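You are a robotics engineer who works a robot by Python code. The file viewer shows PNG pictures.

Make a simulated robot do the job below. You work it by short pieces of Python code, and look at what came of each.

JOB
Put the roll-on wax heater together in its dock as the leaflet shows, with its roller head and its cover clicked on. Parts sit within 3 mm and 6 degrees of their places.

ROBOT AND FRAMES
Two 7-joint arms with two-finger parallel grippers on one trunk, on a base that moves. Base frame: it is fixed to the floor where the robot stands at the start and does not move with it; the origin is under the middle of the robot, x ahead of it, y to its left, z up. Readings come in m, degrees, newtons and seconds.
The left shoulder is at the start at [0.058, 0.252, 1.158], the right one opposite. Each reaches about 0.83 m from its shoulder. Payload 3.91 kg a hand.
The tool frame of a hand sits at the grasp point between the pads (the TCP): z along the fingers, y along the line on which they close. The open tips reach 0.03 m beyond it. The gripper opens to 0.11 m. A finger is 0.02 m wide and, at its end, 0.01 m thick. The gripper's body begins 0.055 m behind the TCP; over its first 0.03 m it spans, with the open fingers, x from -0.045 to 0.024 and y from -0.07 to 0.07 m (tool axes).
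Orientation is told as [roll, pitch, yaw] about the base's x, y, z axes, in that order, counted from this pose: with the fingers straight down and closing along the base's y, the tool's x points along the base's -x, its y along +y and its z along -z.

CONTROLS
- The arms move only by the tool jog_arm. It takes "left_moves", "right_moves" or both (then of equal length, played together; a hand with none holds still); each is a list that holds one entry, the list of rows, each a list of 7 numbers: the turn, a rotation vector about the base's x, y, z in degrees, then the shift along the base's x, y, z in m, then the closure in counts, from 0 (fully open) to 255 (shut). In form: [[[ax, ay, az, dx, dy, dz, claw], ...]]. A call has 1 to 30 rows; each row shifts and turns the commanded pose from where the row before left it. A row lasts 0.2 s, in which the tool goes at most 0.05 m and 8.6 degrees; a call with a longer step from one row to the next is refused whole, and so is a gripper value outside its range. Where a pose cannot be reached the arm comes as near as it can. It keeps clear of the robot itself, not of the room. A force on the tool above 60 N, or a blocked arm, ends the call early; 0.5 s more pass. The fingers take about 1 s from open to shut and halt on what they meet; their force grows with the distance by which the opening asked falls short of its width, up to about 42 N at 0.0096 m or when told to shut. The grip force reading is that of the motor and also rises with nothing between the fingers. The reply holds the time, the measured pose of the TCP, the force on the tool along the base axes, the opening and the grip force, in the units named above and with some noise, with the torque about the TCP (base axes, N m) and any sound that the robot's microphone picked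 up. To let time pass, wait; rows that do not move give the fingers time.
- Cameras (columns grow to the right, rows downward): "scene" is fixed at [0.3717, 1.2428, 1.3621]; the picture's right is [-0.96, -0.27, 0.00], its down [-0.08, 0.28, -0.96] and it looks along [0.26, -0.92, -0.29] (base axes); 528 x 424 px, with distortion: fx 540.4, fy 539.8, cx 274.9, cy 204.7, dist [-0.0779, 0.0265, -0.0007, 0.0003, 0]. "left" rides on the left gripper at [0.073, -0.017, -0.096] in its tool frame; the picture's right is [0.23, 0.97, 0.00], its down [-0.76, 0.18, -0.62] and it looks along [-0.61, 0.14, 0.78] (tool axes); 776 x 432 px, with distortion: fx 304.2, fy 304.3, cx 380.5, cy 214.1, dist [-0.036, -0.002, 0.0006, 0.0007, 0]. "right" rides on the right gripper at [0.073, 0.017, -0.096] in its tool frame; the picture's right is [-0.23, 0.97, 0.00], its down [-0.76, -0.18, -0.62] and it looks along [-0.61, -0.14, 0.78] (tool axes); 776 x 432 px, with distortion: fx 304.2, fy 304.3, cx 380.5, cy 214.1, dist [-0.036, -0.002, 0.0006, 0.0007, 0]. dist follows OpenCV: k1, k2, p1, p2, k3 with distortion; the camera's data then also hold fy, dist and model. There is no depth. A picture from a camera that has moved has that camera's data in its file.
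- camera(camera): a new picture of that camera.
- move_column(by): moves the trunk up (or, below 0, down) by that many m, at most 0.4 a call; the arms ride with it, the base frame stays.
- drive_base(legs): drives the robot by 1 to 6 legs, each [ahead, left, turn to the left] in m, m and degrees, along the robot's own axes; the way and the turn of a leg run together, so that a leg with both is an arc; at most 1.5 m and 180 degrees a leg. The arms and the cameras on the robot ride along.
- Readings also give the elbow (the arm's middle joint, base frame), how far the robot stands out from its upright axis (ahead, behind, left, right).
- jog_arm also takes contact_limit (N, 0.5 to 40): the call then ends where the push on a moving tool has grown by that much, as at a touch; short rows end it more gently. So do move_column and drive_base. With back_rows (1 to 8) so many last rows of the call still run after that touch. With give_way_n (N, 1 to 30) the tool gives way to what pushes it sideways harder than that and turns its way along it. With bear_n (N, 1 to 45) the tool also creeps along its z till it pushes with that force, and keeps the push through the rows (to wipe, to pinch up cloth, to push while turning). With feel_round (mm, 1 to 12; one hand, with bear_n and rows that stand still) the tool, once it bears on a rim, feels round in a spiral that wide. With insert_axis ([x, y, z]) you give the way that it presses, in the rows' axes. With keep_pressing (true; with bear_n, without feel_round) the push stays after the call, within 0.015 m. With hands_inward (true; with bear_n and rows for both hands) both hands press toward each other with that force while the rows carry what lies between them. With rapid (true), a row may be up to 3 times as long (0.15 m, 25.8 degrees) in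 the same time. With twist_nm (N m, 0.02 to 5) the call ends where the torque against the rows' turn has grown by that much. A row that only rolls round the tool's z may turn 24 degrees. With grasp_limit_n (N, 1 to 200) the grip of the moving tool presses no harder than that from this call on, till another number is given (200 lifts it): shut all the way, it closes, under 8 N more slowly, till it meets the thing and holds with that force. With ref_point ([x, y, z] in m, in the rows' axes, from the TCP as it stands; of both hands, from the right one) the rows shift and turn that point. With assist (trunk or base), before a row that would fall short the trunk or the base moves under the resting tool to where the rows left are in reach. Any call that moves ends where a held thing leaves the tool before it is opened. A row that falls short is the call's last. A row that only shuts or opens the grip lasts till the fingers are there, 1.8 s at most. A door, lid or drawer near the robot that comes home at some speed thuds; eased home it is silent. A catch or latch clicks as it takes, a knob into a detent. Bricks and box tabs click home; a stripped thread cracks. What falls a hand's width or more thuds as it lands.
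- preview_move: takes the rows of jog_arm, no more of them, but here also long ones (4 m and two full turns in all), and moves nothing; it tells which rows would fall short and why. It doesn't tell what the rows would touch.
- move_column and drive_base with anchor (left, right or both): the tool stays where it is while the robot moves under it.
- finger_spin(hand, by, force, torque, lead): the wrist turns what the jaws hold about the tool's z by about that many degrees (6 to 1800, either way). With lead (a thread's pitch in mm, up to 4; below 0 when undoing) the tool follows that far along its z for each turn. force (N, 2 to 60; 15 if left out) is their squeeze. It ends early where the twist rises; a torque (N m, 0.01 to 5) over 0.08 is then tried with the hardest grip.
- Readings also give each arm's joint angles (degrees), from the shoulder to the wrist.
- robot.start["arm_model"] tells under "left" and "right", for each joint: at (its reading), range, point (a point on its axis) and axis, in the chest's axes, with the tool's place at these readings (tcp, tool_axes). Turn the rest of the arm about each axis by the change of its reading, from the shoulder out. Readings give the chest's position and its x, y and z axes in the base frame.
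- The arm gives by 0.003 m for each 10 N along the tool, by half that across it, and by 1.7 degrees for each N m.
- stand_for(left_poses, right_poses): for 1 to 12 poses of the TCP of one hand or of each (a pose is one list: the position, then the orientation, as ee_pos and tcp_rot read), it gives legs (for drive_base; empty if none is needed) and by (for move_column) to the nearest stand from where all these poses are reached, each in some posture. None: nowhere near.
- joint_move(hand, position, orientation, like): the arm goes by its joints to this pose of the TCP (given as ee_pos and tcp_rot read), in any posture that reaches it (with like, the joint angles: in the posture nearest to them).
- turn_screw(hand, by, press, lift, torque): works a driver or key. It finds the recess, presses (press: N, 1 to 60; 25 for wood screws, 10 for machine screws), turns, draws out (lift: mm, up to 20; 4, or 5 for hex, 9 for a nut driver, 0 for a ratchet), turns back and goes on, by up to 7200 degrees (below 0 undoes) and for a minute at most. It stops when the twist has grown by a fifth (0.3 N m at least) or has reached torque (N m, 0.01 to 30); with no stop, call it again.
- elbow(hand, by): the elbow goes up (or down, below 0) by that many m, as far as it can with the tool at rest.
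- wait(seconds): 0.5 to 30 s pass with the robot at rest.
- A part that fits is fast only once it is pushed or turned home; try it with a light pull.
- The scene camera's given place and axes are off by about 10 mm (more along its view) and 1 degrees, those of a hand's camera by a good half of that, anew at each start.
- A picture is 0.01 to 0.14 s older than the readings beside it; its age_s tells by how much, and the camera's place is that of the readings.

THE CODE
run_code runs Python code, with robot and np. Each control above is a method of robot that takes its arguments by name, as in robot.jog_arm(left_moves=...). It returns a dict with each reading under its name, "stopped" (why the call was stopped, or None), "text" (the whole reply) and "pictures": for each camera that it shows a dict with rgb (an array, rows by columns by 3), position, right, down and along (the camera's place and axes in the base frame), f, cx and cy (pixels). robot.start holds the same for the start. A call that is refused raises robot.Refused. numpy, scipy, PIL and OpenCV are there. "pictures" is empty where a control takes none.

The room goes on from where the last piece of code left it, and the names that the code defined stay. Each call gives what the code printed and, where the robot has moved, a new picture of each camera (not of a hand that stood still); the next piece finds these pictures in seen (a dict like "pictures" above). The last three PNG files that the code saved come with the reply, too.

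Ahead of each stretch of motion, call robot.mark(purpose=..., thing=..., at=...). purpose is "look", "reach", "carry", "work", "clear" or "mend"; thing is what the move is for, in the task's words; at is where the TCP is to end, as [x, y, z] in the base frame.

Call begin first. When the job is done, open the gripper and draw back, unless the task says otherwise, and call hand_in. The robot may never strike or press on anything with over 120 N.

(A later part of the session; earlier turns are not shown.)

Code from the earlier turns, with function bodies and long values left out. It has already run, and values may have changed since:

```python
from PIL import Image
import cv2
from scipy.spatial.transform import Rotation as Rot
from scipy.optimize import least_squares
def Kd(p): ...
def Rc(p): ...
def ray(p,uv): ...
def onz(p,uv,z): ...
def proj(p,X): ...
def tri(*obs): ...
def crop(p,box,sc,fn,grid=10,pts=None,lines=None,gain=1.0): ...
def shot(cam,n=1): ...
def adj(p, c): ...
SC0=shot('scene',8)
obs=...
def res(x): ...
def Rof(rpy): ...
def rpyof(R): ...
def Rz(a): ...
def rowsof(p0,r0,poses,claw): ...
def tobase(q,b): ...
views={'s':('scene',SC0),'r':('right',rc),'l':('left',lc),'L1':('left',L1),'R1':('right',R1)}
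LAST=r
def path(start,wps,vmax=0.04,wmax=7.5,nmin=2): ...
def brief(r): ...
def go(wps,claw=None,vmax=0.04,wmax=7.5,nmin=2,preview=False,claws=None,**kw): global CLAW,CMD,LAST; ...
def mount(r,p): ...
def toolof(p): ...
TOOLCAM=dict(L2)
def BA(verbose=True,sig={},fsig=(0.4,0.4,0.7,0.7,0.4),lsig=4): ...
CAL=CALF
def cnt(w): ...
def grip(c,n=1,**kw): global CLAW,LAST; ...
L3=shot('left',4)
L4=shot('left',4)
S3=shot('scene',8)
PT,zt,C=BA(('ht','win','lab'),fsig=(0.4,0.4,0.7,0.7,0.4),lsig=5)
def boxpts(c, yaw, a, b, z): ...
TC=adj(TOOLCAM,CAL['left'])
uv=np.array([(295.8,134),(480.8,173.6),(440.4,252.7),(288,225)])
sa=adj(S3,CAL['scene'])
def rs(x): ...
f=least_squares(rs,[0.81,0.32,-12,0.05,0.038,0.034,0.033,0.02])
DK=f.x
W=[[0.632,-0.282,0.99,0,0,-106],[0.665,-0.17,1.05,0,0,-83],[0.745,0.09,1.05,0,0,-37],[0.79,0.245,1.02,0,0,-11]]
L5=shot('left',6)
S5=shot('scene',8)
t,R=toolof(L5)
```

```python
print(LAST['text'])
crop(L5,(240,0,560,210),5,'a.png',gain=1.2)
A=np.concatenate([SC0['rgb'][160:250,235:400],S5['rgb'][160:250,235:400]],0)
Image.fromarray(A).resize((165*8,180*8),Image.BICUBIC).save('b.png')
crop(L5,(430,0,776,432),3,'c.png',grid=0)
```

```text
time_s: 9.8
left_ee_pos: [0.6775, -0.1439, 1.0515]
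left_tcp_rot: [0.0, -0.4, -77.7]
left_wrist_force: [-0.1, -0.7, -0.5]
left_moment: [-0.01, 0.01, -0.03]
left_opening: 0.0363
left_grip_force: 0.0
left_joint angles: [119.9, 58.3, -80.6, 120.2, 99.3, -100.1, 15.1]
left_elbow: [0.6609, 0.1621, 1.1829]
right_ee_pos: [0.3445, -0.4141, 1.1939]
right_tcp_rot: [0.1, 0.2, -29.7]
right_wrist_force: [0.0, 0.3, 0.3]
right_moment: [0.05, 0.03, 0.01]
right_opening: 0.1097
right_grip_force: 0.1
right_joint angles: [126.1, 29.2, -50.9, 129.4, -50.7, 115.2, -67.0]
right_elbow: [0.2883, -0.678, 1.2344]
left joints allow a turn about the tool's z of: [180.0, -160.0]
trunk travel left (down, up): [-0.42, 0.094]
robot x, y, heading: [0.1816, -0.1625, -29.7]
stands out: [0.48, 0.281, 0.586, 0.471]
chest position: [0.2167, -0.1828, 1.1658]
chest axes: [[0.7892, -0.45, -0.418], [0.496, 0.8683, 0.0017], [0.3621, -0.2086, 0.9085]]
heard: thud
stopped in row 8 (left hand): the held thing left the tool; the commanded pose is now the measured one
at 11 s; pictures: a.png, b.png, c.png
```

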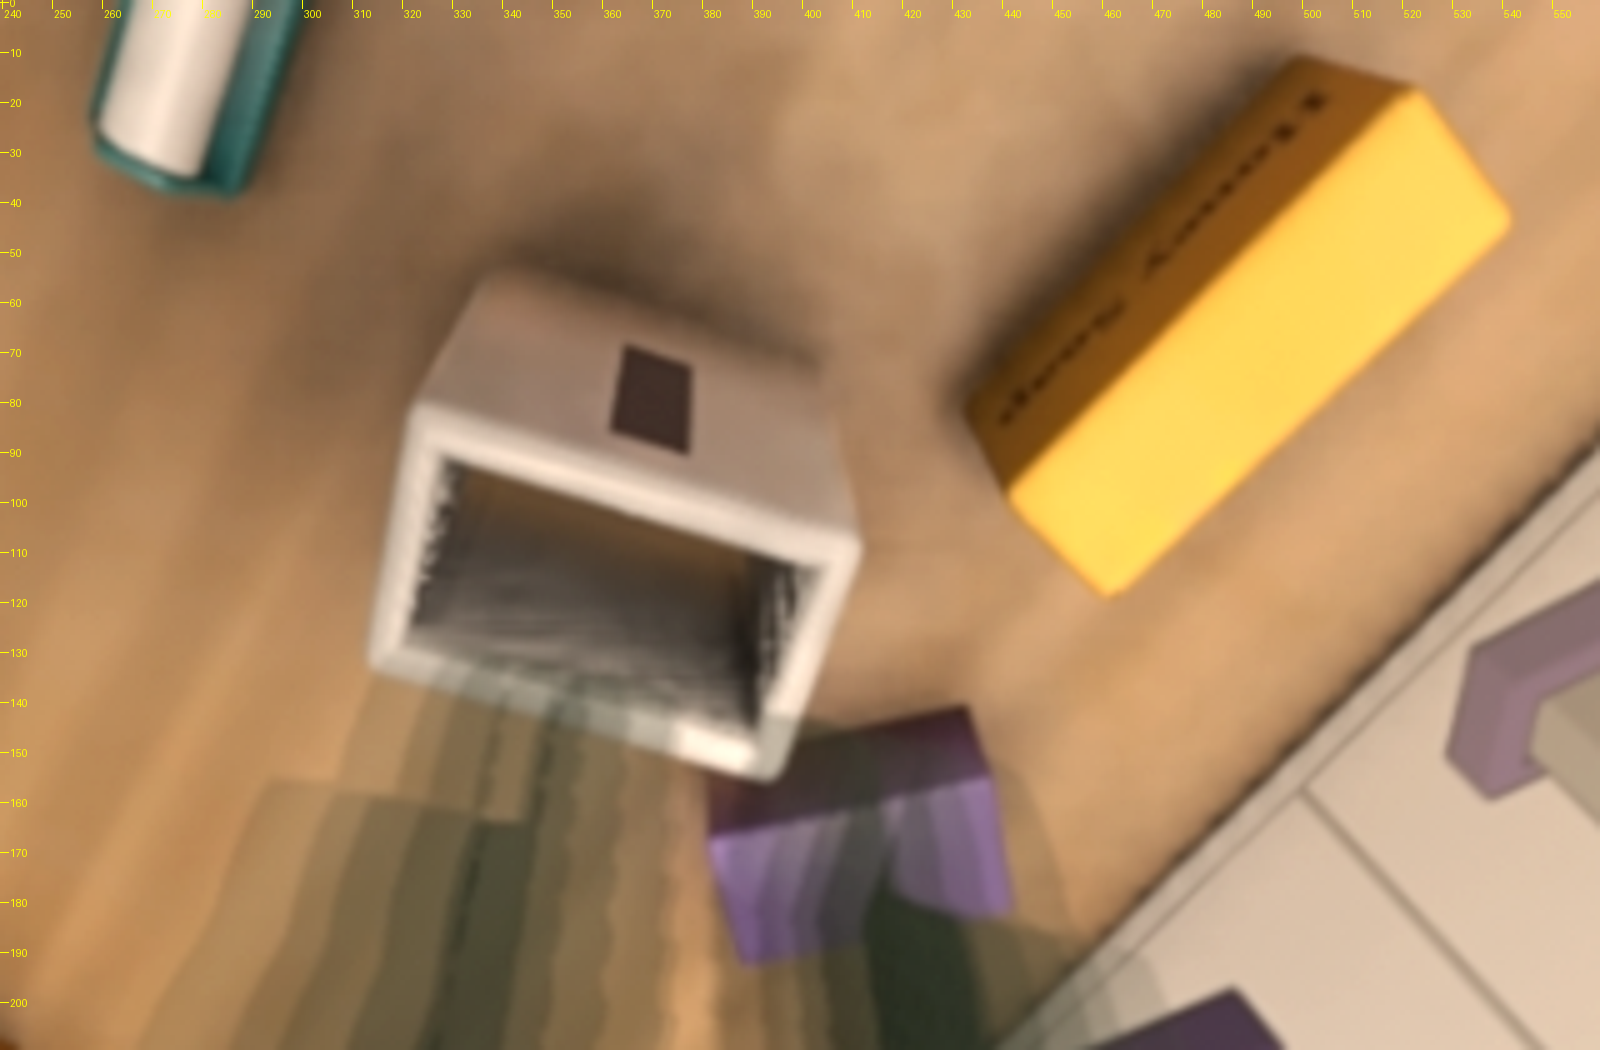

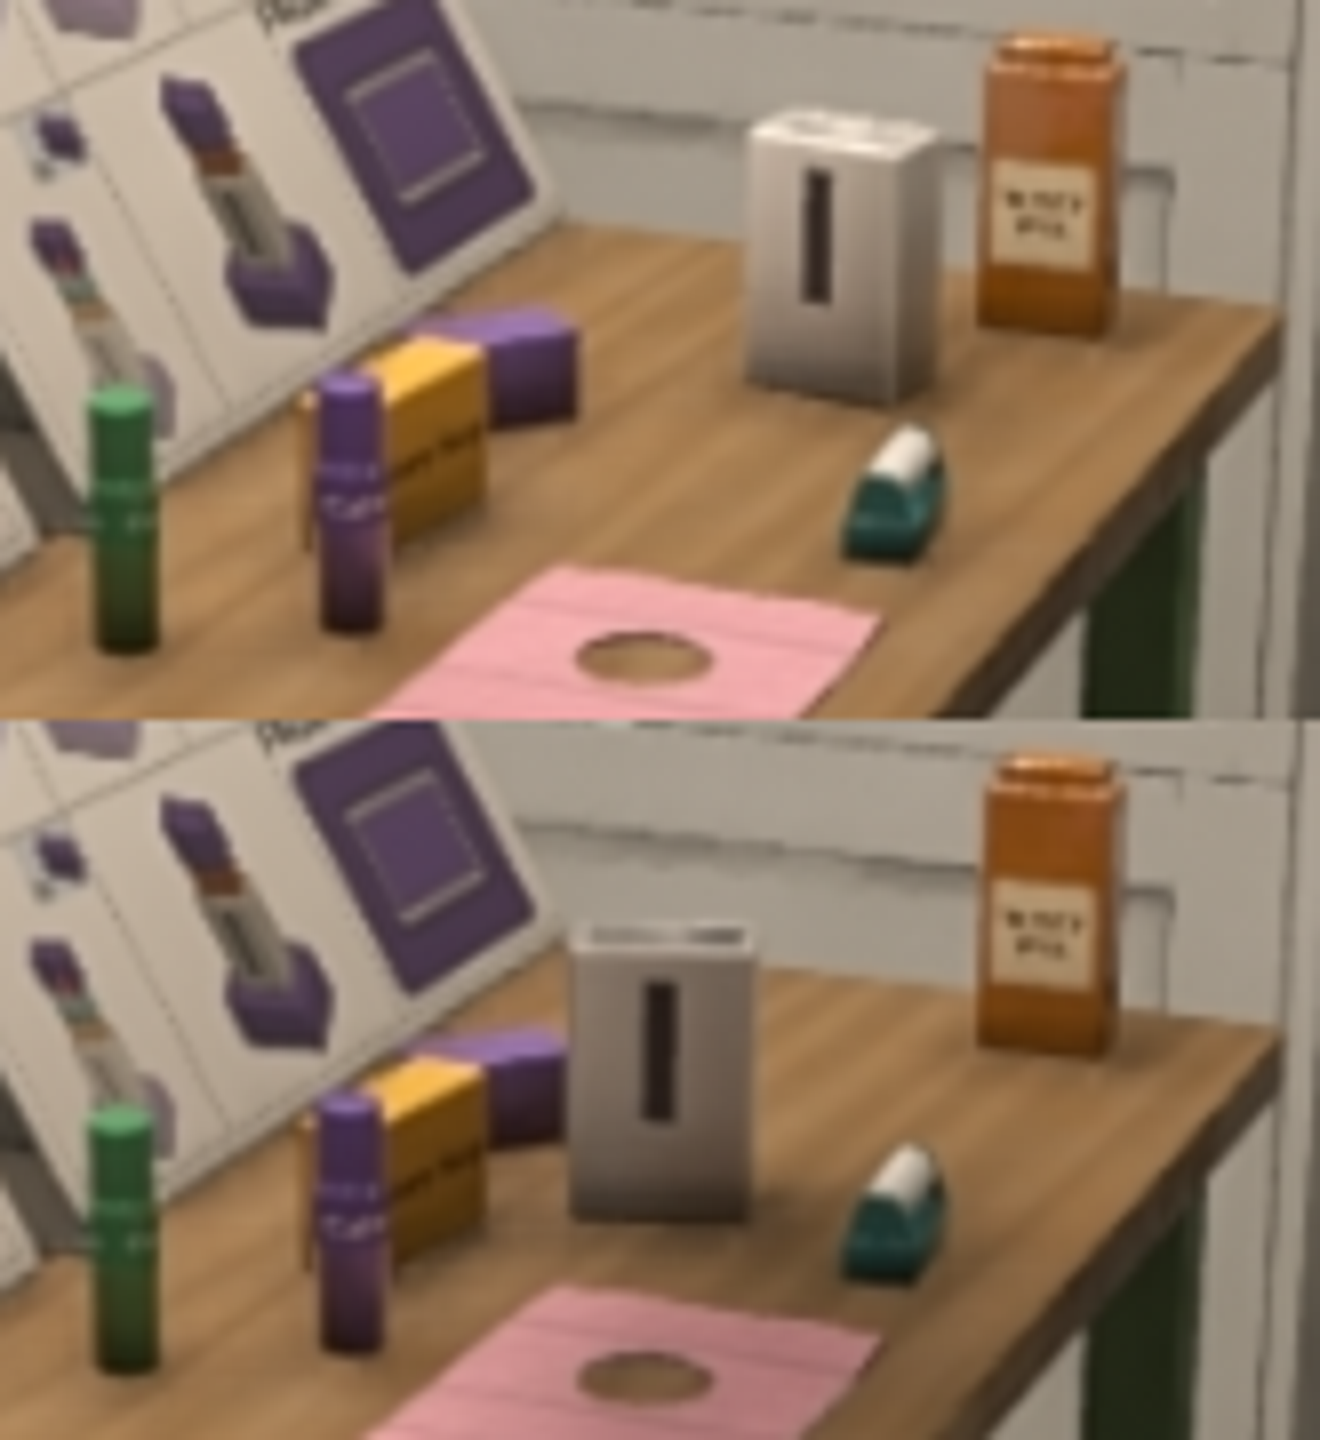

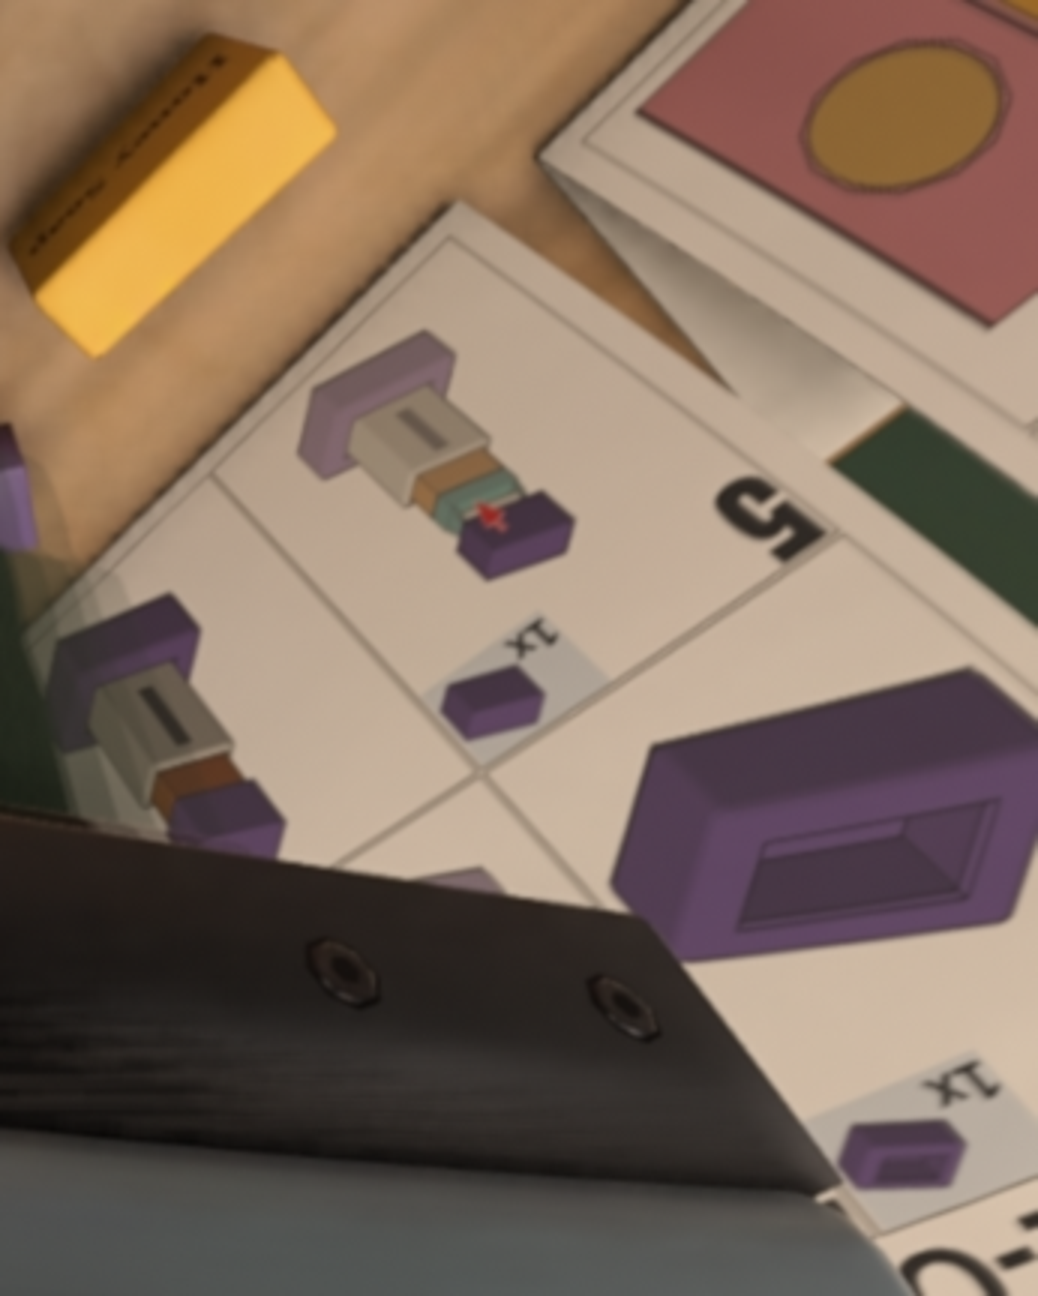

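```python
L5=shot('left',4)
t,R=toolof(L5);print(t,rpyof(R))
crop(L5,(295,40,450,200),8,'a.png',gain=1.2)
c5=adj(L5,CAL['left']);sa=adj(S5,CAL['scene'])
uv=np.array([(321.7,79.3),(412.5,107.8),(394,157),(312.5,132.8)])
def htop(x,z):  # x: cx,cy,tool yaw
    return np.array([x[0],x[1],z])+np.array([(-1,-1,0),(-1,1,0),(1,1,0),(1,-1,0)])*[0.0195,0.0316,0]@Rz(x[2]).T
f=least_squares(lambda x:(proj(c5,htop(x,0.9374))-uv).ravel(),[0.67,-0.14,-80]);print(f.x,f.fun.round(1))
print(proj(sa,htop(f.x,0.9374)),proj(sa,htop(f.x,zt)))
for u_ in[(440.7,98.5),(522.8,16.6),(542,43.4),(461.3,119.4)]:print('soap',onz(c5,u_,0.895))
for u_ in[(381,167),(437.5,154.7),(442,181.5),(388.6,192.6)]:print('cover',onz(c5,u_,0.875))
print([PT[k] for k in('cov','cov2','cov3','cov4')])
```

```text
[ 0.6779 -0.1408  1.0521] [ -0.0049  -0.478  -77.9162]
[  0.6724  -0.1604 -82.1344] [ 0.3  0.   0.1  0.2  0.2 -0.5 -0.6  0.3]
[[329.031  189.2338]
 [305.899  188.5185]
 [307.2775 184.6151]
 [329.8539 185.2905]] [[328.4085 222.4429]
 [305.7414 221.5499]
 [307.0991 216.9398]
 [329.234  217.7852]]
soap [ 0.728  -0.1315  0.895 ]
soap [ 0.7497 -0.0569  0.895 ]
soap [ 0.774 -0.064  0.895]
soap [ 0.7532 -0.1389  0.895 ]
cover [ 0.7163 -0.2201  0.875 ]
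cover [ 0.7606 -0.1837  0.875 ]
cover [ 0.7814 -0.2082  0.875 ]
cover [ 0.7371 -0.245   0.875 ]
[array([ 0.718 , -0.2225,  0.8737]), array([ 0.7616, -0.186 ,  0.8751]), array([ 0.7817, -0.2108,  0.8768]), array([ 0.7378, -0.2468,  0.875 ])]
at 11 s; pictures: a.png
```

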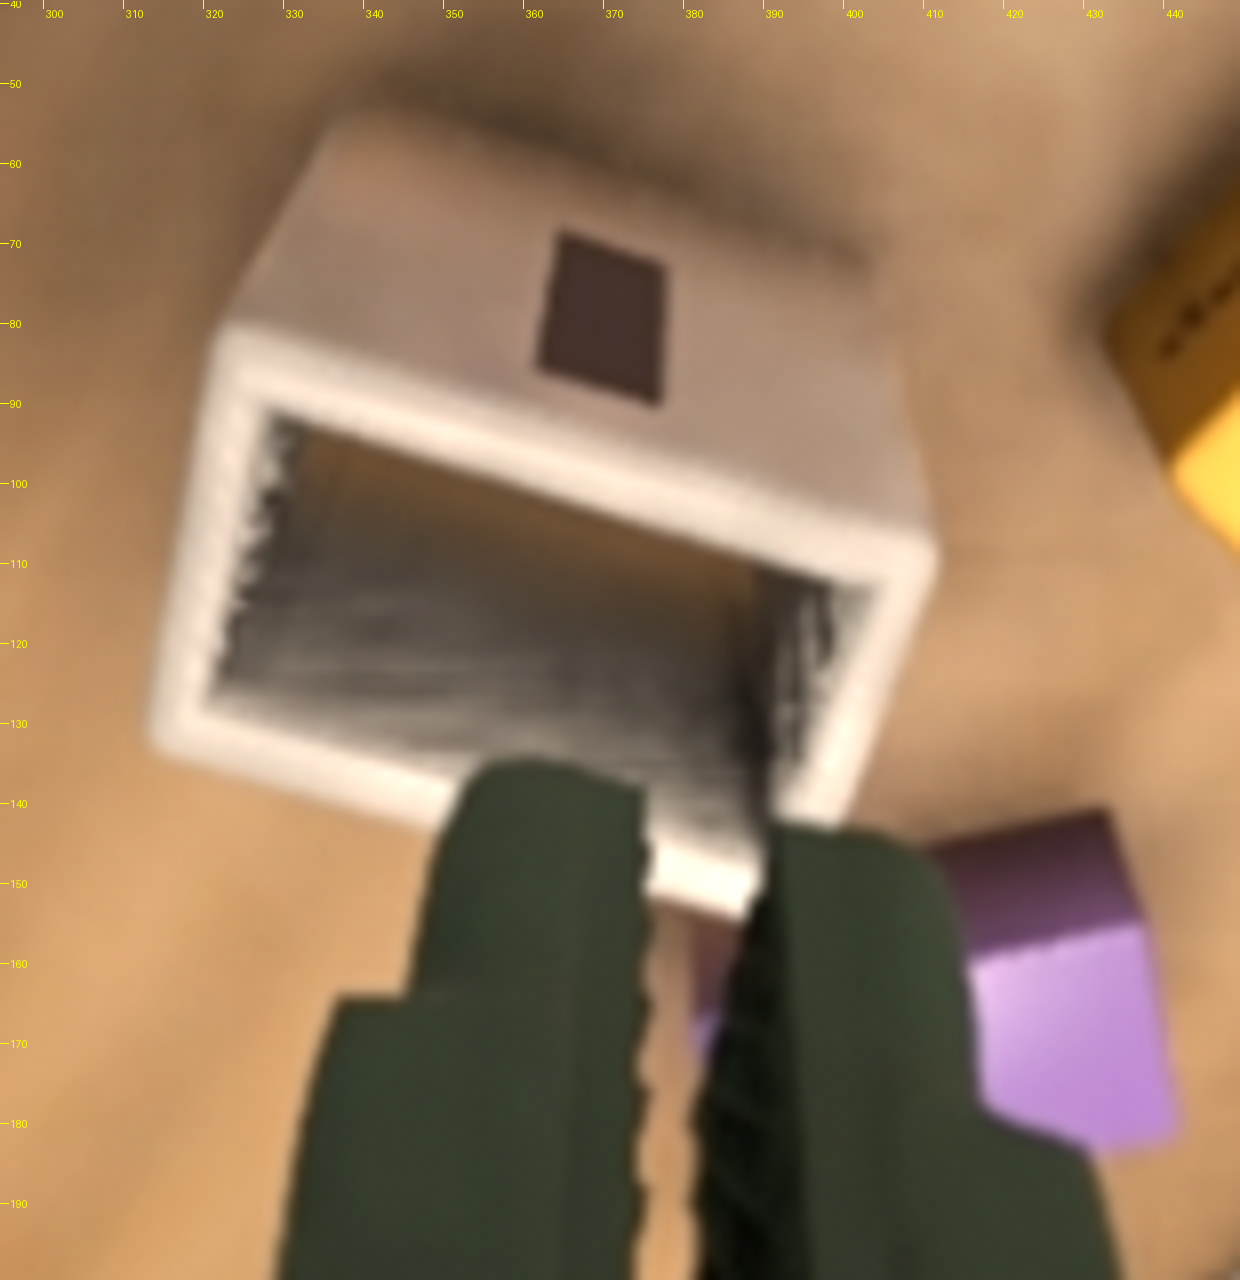

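```python
robot.mark(purpose='mend',thing='heater',at=[0.672,-0.1632,0.929])
go([[0.672,-0.1632,1.0,0,0,-82.0],[0.672,-0.1632,0.929,0,0,-82.0]],claw=cnt(0.08),vmax=0.015)
L6=shot('left',3)
grip(255,n=1,grasp_limit_n=200)
L7=shot('left',4)
for p in(L6,L7): t,R=toolof(p);print(t,rpyof(R))
crop(L7,(270,50,500,265),6,'a.png',gain=1.5)
```

```text
t 13.3 pos [0.6722, -0.1619, 0.9306] [-0.1, 0.2, -82.2] F [0.2, 0.1, -0.3] M [0.01, -0.01, -0.02] open 0.0798 0.1 stopped: None
  > left joints allow a turn about the tool's z of: [180.0, -160.0]
  q [108.5, 55.2, -89.8, 120.2, 84.7, -87.7, 12.6] elbow [0.6682, 0.1421, 1.1348] chest [0.216, -0.1817, 1.168]
  cmd [  0.672   -0.1632   0.929    0.       0.     -82.    ]
t 14.4 pos [0.6723, -0.1619, 0.9303] [-0.1, 0.2, -82.2] F [0.8, 0.1, -0.2] M [0.01, -0.02, -0.01] open 0.0634 41.8 stopped: None
  > left joints allow a turn about the tool's z of: [180.0, -160.0]
  q [108.4, 55.4, -89.8, 120.3, 84.6, -87.7, 12.6] elbow [0.6671, 0.1483, 1.1347] chest [0.216, -0.1817, 1.168]
[ 0.6733 -0.1625  0.9303] [ -0.0961   0.2225 -82.2964]
[ 0.6724 -0.1617  0.9312] [  0.0093   0.0928 -82.1051]
at 14 s; pictures: scene, left, a.png
```

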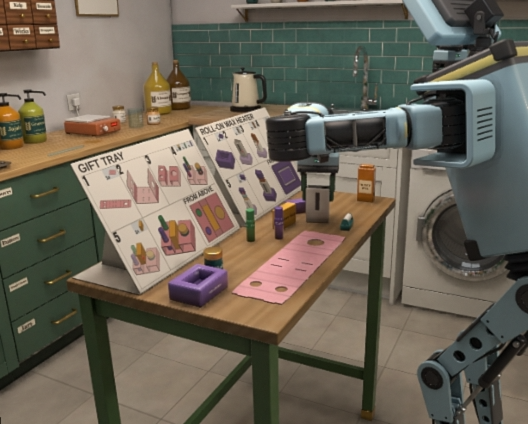

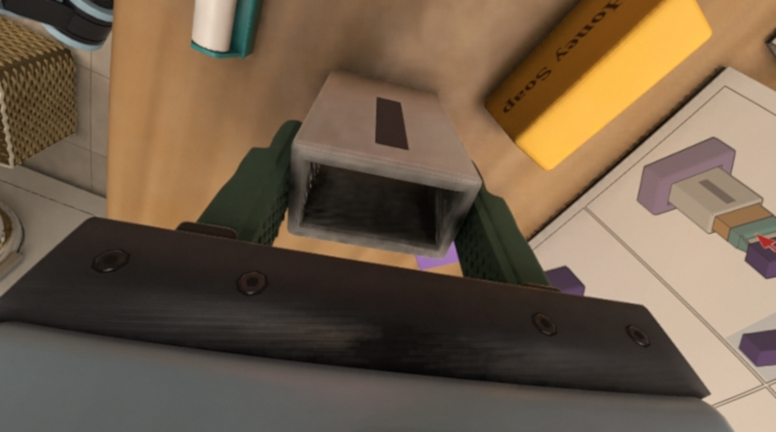

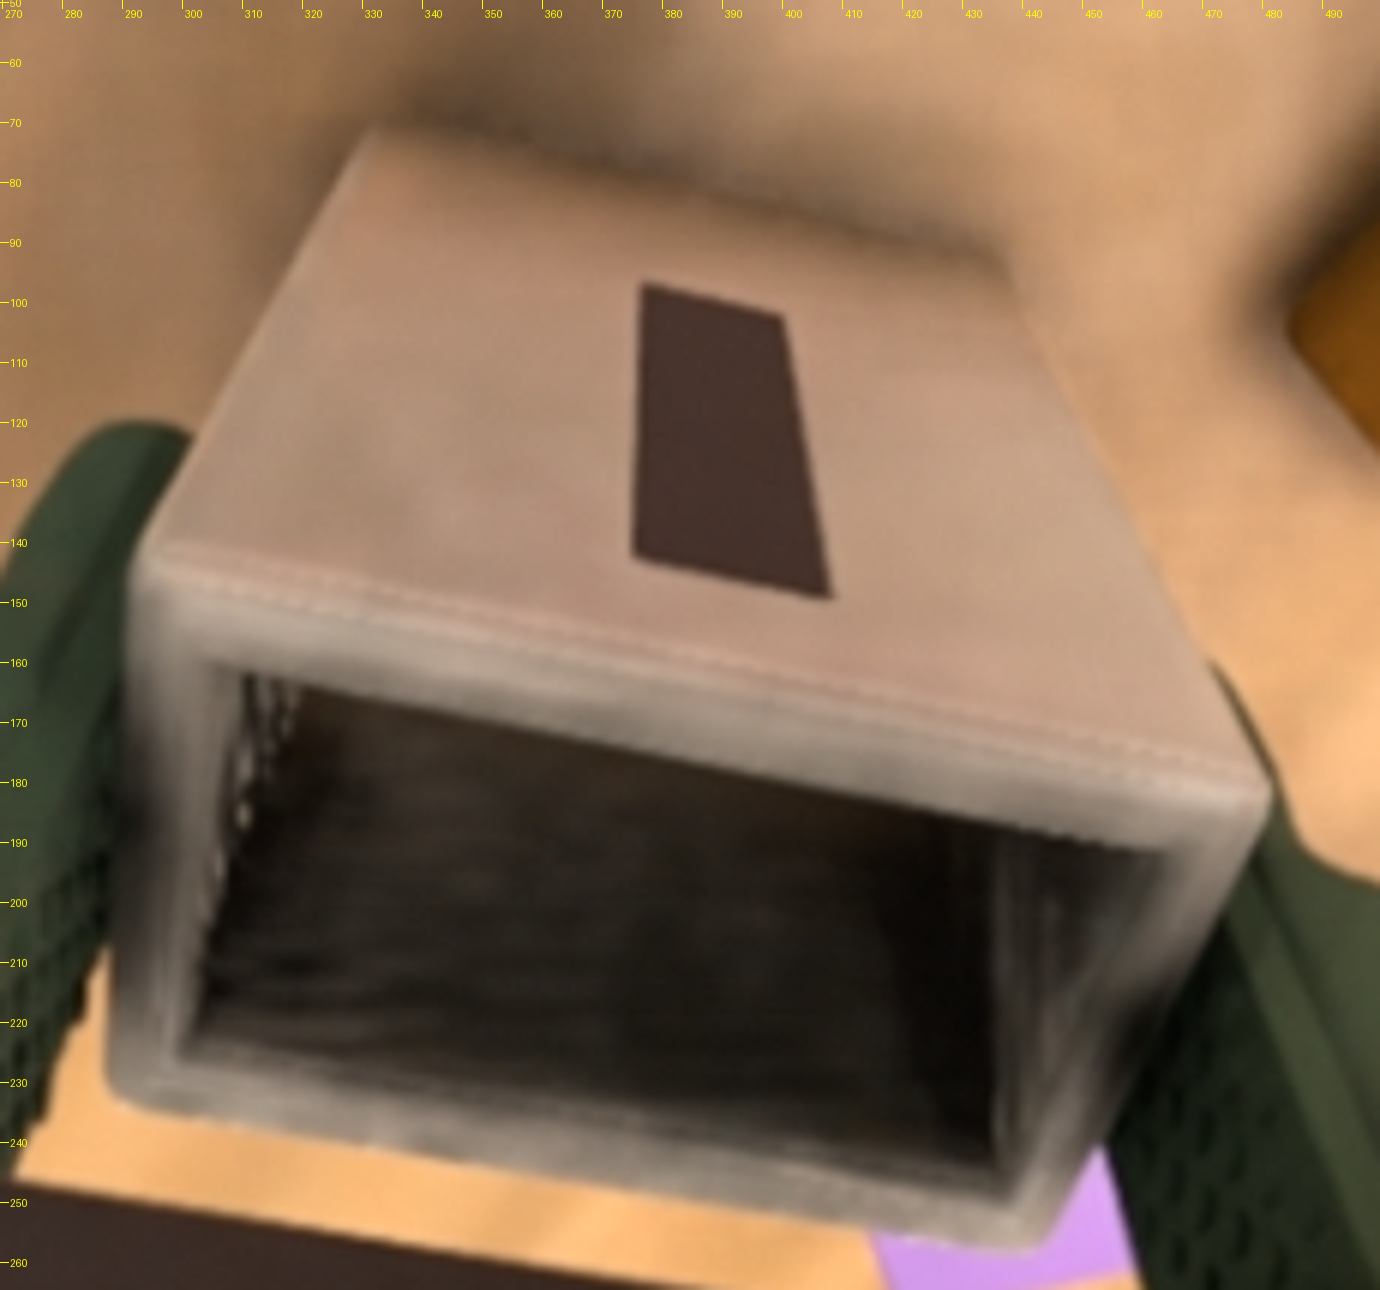

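```python
robot.mark(purpose='carry',thing='heater',at=[0.668,-0.155,0.965])
go([[0.671,-0.162,0.945,0,0,-82],[0.668,-0.155,0.965,0,0,-80]],vmax=0.015)
L8=shot('left',4)
def wincorners(p,guess):
    g=cv2.cvtColor(p['rgb'],cv2.COLOR_RGB2GRAY).astype(np.float32)
    return cv2.cornerSubPix(g,np.float32(guess).reshape(-1,1,2).copy(),(4,4),(-1,-1),(3,50,1e-3)).reshape(-1,2)
WG=[(376.3,96.5),(400.3,102),(408.6,149.6),(374.9,142.7)]
print(wincorners(L7,WG).round(1).tolist());print(wincorners(L8,WG).round(1).tolist())
```

```text
t 15.8 pos [0.6683, -0.1537, 0.9657] [0.1, 0.1, -80.2] F [-0.2, -0.5, -1.5] M [-0.04, -0.01, -0.04] open 0.0634 42.3 stopped: None
  > left joints allow a turn about the tool's z of: [180.0, -150.0]
  q [111.4, 57.0, -86.9, 122.4, 88.9, -91.4, 14.8] elbow [0.6666, 0.154, 1.1485] chest [0.216, -0.1816, 1.168]
  cmd [  0.668  -0.155   0.965   0.      0.    -80.   ]
[[376.3999938964844, 96.5999984741211], [400.0, 102.30000305175781], [408.20001220703125, 149.5], [374.79998779296875, 142.1999969482422]]
[[376.5, 96.5999984741211], [399.8999938964844, 102.19999694824219], [408.20001220703125, 149.5], [374.79998779296875, 142.1999969482422]]
at 16 s; pictures: scene, left
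```

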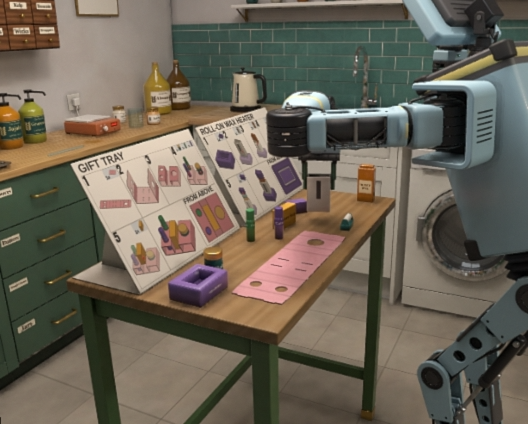

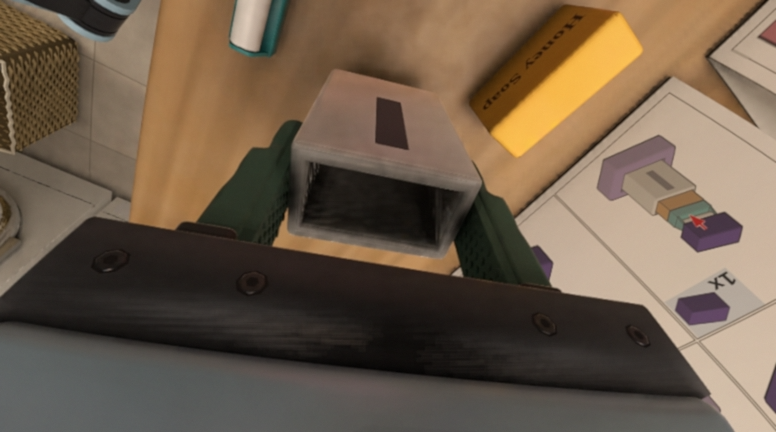

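```python
print(onz(sa,(278.5,237.3),zt),onz(sa,(250.3,240),zt))
W=[[0.665,-0.08,0.975,0,0,-68],[0.675,0.04,0.98,0,0,-48],[0.725,0.17,0.995,0,0,-25],[0.785,0.25,1.0,0,0,-11]]
go(W,preview=True,vmax=0.03,wmax=6)
robot.mark(purpose='carry',thing='heater',at=[0.785,0.25,1.0])
go(W,vmax=0.03,wmax=6)
L9=shot('left',6);S9=shot('scene',8)
t,R=toolof(L9);print(t,rpyof(R));print(wincorners(L9,WG).round(1))
```

```text
[ 0.7411 -0.0027  0.8412] [0.8056 0.0338 0.8412]
17 every row is in reach
t 19.5 pos [0.7842, 0.2521, 0.9998] [-0.1, 0.0, -11.2] F [-0.3, 0.0, -1.8] M [-0.04, -0.01, 0.03] open 0.0634 42.2 stopped: None
  > left joints allow a turn about the tool's z of: [180.0, -160.0]
  q [109.5, 101.7, -80.4, 93.2, 91.4, -94.5, 10.1] elbow [0.4895, 0.3336, 1.1663] chest [0.2163, -0.1815, 1.1652]
  cmd [  0.785   0.25    1.      0.      0.    -11.   ]
[0.7868 0.2527 1.0005] [  0.0508   0.0689 -11.2651]
[[376.5  96.6]
 [399.9 102.3]
 [408.4 149.4]
 [374.8 142.2]]
at 19 s; pictures: scene, left
```

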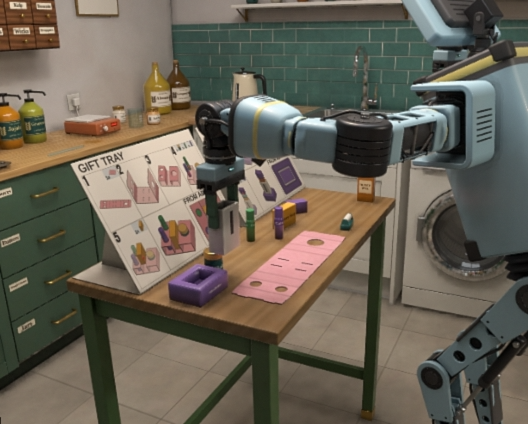

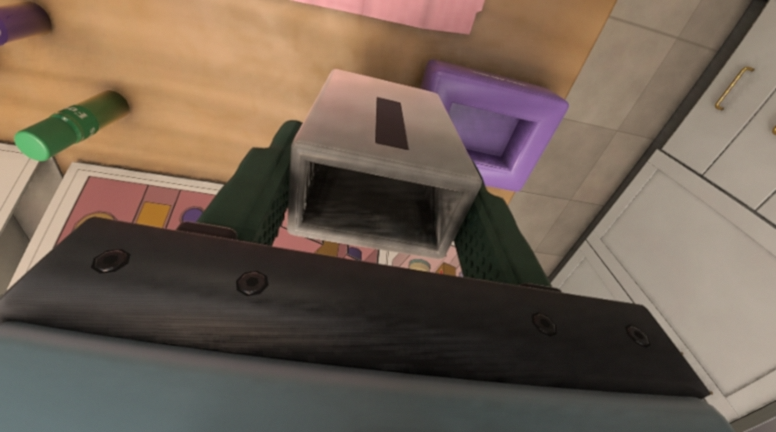

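```python
c9=adj(L9,CAL['left'])
def boxlines(p,P):
    U=proj(p,P);return [(U[i],U[(i+1)%4]) for i in range(4)]
x=DK
crop(L9,(410,45,585,205),8,'a.png',gain=1.2)
crop(L9,(410,45,585,205),8,'b.png',gain=1.2,lines=boxlines(c9,boxpts(x[:2],x[2],x[3],x[4],zt+x[5]))+boxlines(c9,boxpts(x[:2],x[2],x[6],x[7],zt+x[5]))+boxlines(c9,boxpts(x[:2],x[2],x[3],x[4],zt)))
crop(S9,(160,180,260,315),9,'c.png',gain=1.2)
```

```text
at 19 s; pictures: a.png, b.png, c.png
```

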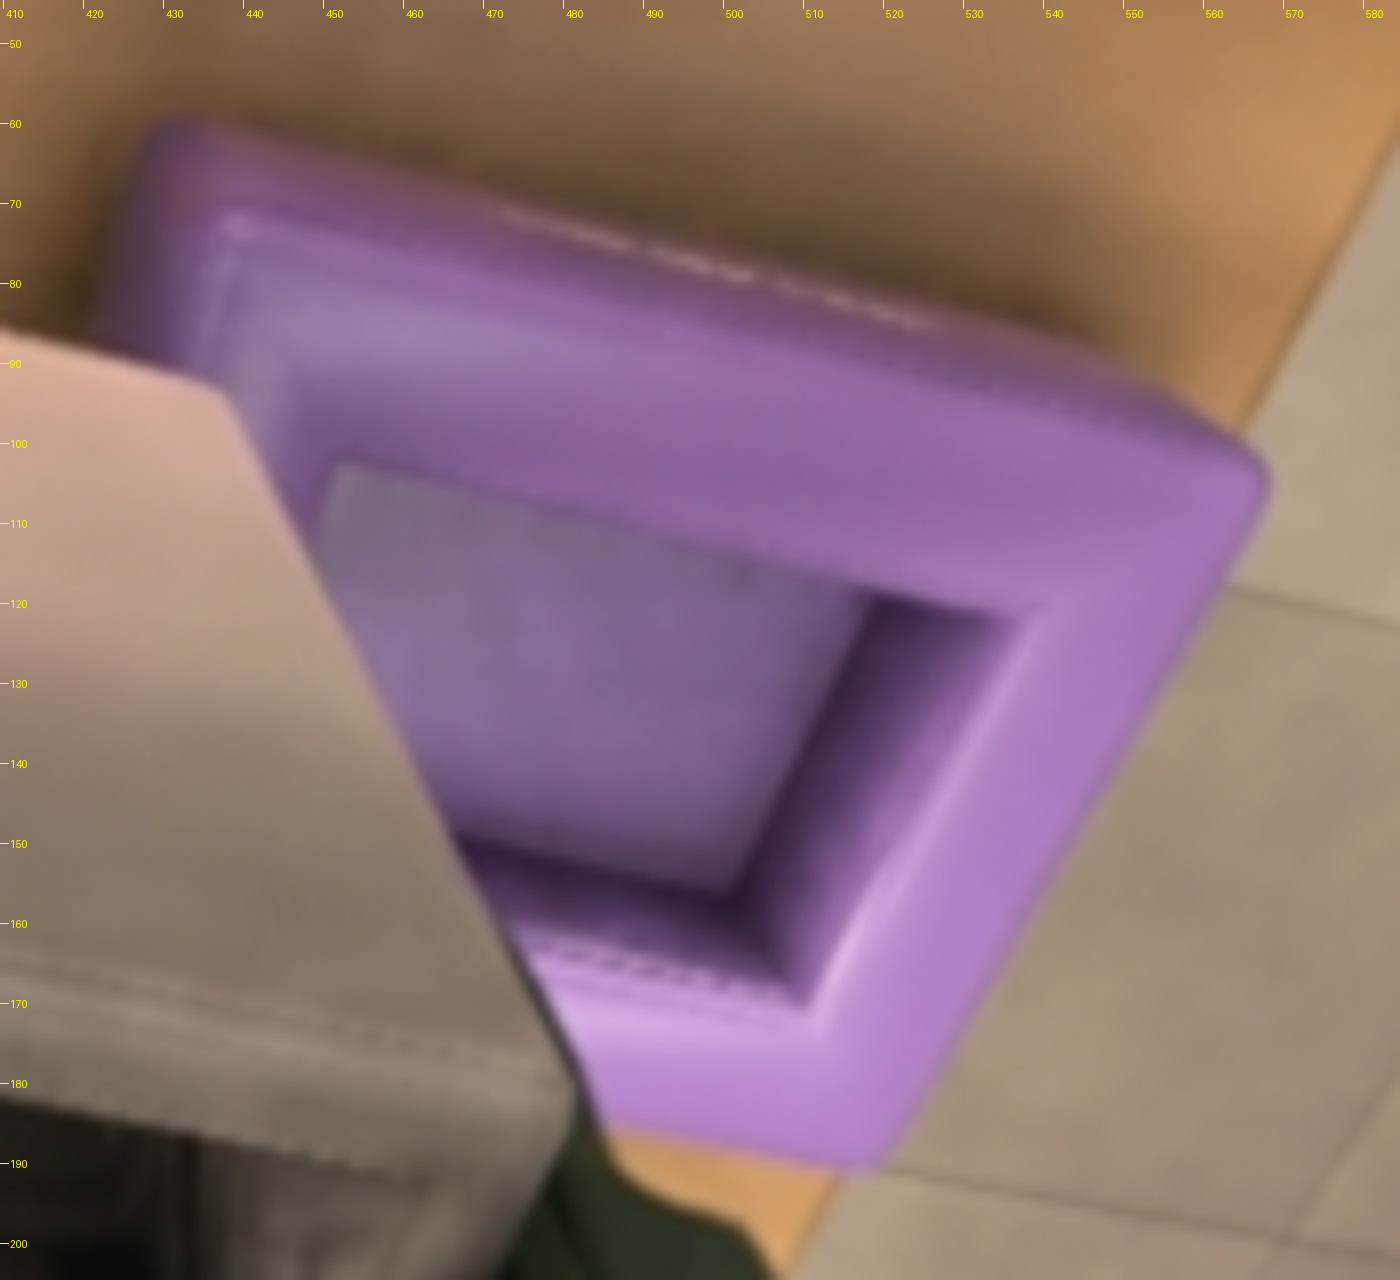

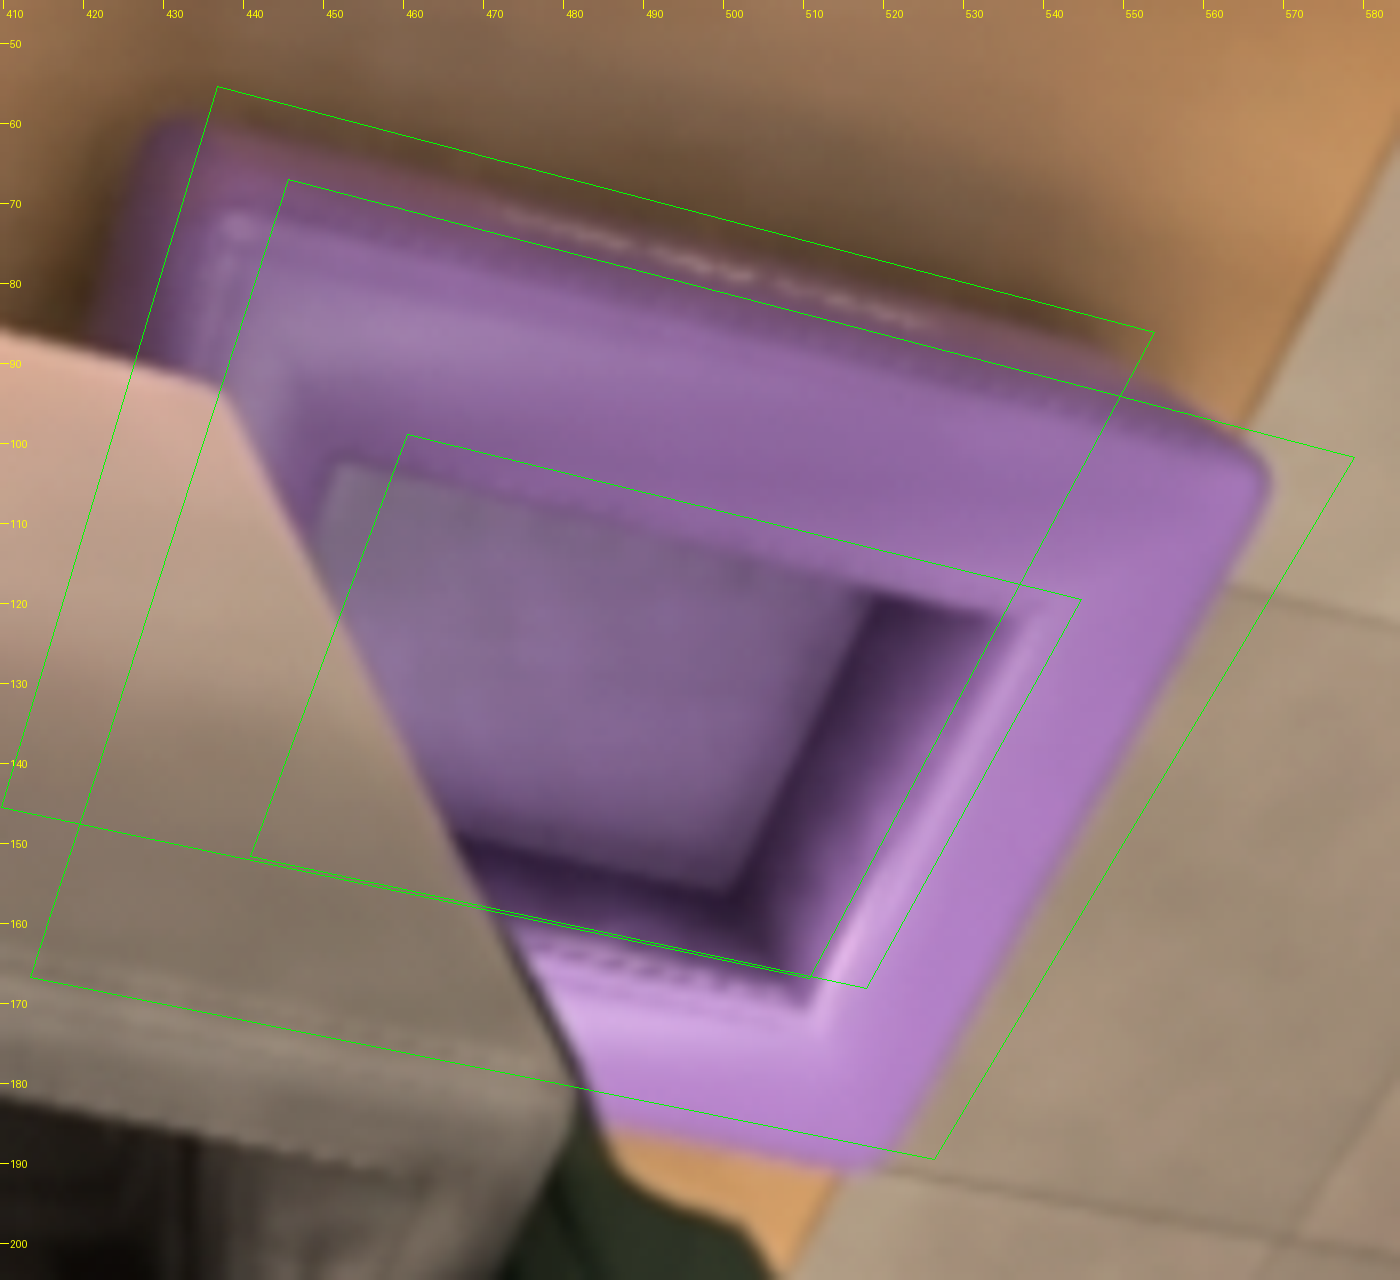

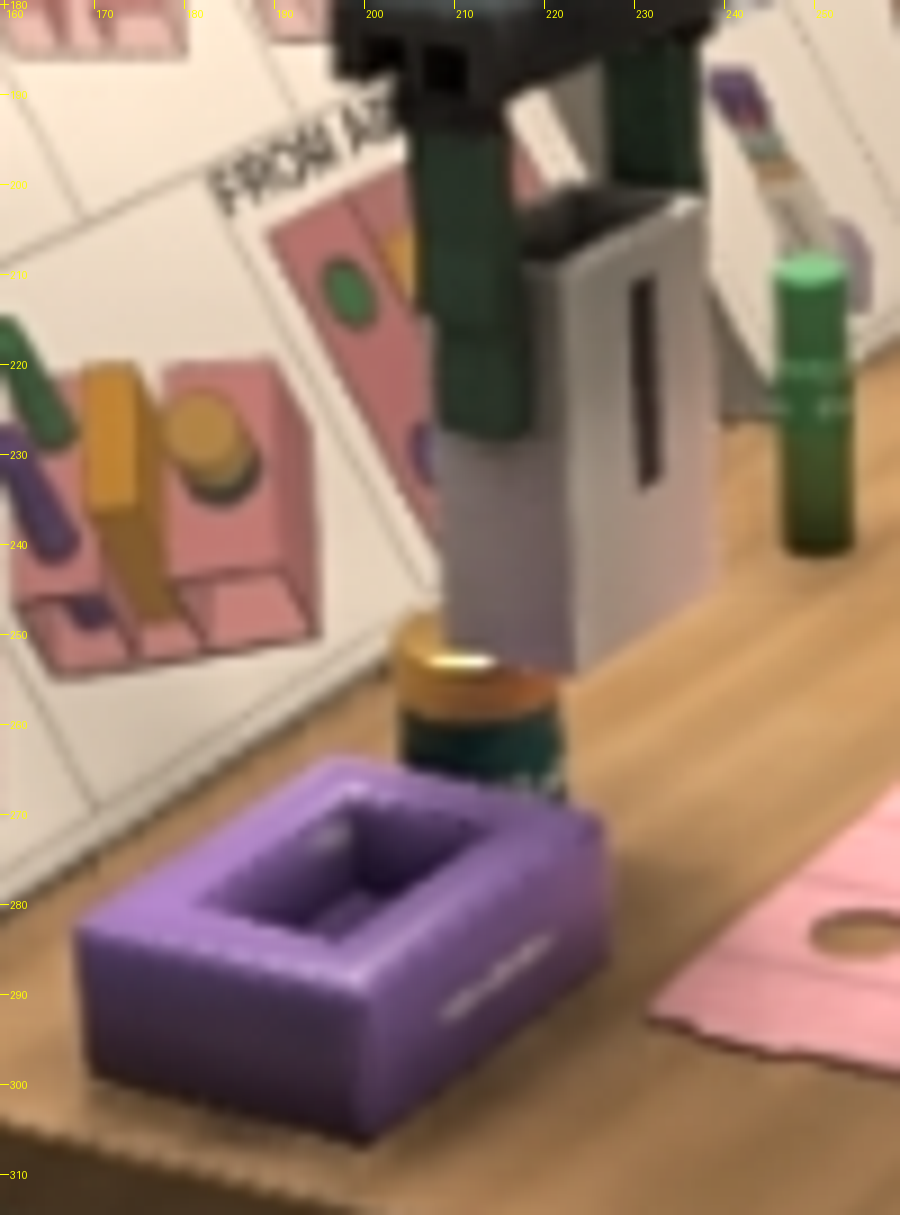

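```python
TC=adj(TOOLCAM,CAL['left'])
SG=np.array([(1,-1,0),(1,1,0),(-1,1,0),(-1,-1,0)])
def held(x,z,a,b):  # x: tx,ty,tz(top),rx,ry,rz ; corners in tool frame: near-right, near-left, far-left, far-right
    Rr=Rot.from_rotvec(np.radians(x[3:6])).as_matrix()
    return x[:3]+(SG*[b,a,0]+[0,0,z])@Rr.T
def rs(x):
    return np.r_[(proj(TC,held(x,0,0.0316,0.0195))-[(292,140.5),(483.5,180.5),(442.5,260),(286.5,233)]).ravel(),(proj(TC,held(x,0.096,0.0316,0.0195)[:2])-[(333,68.5),(438,93)]).ravel()]
f=least_squares(rs,[0,0,-0.007,0,0,0]);HX=f.x;print('held',f.x,f.fun.round(1))
t9,R9=toolof(L9)
def rs(x):
    sa=adj(S9,CAL['scene']);sa['position']=sa['position']+x[9:12]
    T=boxpts(x[:2],x[2],x[3],x[4],zt+x[12]+x[5]);B=boxpts(x[:2],x[2],x[3],x[4],zt+x[12]);I=boxpts(x[:2],x[2],x[6],x[7],zt+x[12]+x[5]-0.001);Fl=boxpts(x[:2],x[2],x[6],x[7],zt+x[12]+x[8])
    Ht=t9+held(HX,0,0.0316,0.0195)@R9.T;Hb=t9+held(HX,0.096,0.0316,0.0195)@R9.T
    a=np.r_[(proj(sa,T)-[(227,269.6),(200,289),(167.6,282.2),(196.8,263)]).ravel(),(proj(sa,B[:3])-[(227.4,287),(200,307.2),(169.4,299.2)]).ravel(),(proj(sa,I)-[(215.3,271.5),(197,284.6),(180.3,280),(198.7,267.5)]).ravel(),(proj(sa,Fl[3])-(199.3,278.5)).ravel()]
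    b=np.r_[(proj(sa,Ht[:2])-[(237.7,202),(222,208.8)]).ravel(),(proj(sa,Hb[:3])-[(239.5,245),(223.3,255.2),(208.6,251.5)]).ravel()]
    c=np.r_[(proj(c9,I[:3])-[(451.3,101.8),(536,122.3),(510.5,171)]).ravel(),(proj(c9,Fl[2])-(501,156.3)).ravel(),(proj(c9,B[0])-(429.5,57.5)).ravel(),(proj(c9,T[1:3])-[(571.5,102.5),(519.5,192)]).ravel()*0.6]
    return np.r_[a/0.5,b/0.5,c/0.7,x[9:12]/0.005,x[12]/0.0015]
f=least_squares(rs,np.r_[DK,0.012,0,0,0,0],x_scale='jac');print(f.x,'\n',f.fun.round(1));print(np.sqrt(np.diag(np.linalg.inv(f.jac.T@f.jac))))
DK2=f.x
hb=(t9+held(HX,0.096,0.0316,0.0195)@R9.T);print('heater bottom centre',hb.mean(0),'yaw',np.degrees(np.arctan2(*(hb[2]-hb[1])[1::-1])),'delta',DK2[:2]-hb.mean(0)[:2])
```

```text
held [-0.0001  0.0002 -0.0074  0.1201  0.0397 -0.082 ] [ 0.  -0.  -0.3 -0.   0.1 -0.6  0.1  0.3 -1.  -0.6  1.2  1. ]
[  0.8144   0.3324 -10.4358   0.05     0.0386   0.0396   0.0331   0.0208   0.0141   0.0016  -0.0037   0.0001  -0.0007] 
 [-0.1 -0.2 -1.   0.5 -0.2 -1.5 -0.9 -0.3  0.7 -0.8  1.5  0.5 -0.6 -0.1  0.  -0.1 -0.1 -0.5 -0.8  0.6  0.1  0.6  0.3 -0.3  0.8  0.2 -0.7  4.   0.5 -1.6  1.1
 -1.1 -0.6 -0.2  0.4 -0.3  0.5 -0.5 -0.1 -1.3 -0.  -0.3 -0.2  0.4 -0.6  1.4 -0.3  0.3  0.3 -0.7  0.  -0.5]
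[0.0003 0.0003 0.2312 0.0004 0.0003 0.0007 0.0003 0.0003 0.0011 0.0015 0.0036 0.0015 0.0008]
heater bottom centre [0.7867 0.2529 0.912 ] yaw -11.183049989364148 delta [0.0276 0.0796]
at 19 s; pictures: none, as the robot has not moved
```

```python
robot.mark(purpose='carry',thing='heater',at=[0.8126,0.3296,0.976])
go([[0.808,0.318,0.992,0,0,-10.4],[0.8126,0.3296,0.976,0,0,-10.3]],vmax=0.02)
L10=shot('left',6);S10=shot('scene',8)
t,R=toolof(L10);print(t,rpyof(R));print(wincorners(L10,WG).round(1))
c10=adj(L10,CAL['left']);x=DK2;z0=zt+x[12]
crop(L10,(270,10,500,170),6,'a.png',gain=1.3,lines=boxlines(c10,boxpts(x[:2],x[2],x[3],x[4],z0+x[5]))+boxlines(c10,boxpts(x[:2],x[2],x[6],x[7],z0+x[5]-.001)))
crop(L10,(270,10,500,170),6,'b.png',gain=1.3)
crop(S10,(160,215,235,315),12,'c.png',gain=1.2,grid=5)
```

```text
t 21.2 pos [0.8118, 0.3314, 0.9755] [-0.1, 0.2, -10.8] F [0.1, -0.7, -1.6] M [0.0, -0.02, 0.01] open 0.0634 42.1 stopped: None
  > left joints allow a turn about the tool's z of: [160.0, -170.0]
  q [110.8, 98.8, -85.6, 74.1, 90.5, -90.9, -5.7] elbow [0.5049, 0.3308, 1.1643] chest [0.2152, -0.1803, 1.1663]
  cmd [  0.8126   0.3296   0.976    0.       0.     -10.3   ]
[0.8135 0.3309 0.9768] [ -0.0511   0.0591 -10.7887]
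[[376.5  96.6]
 [399.9 102.2]
 [408.3 149.4]
 [374.8 142.3]]
at 21 s; pictures: scene, left, a.png, b.png, c.png
```

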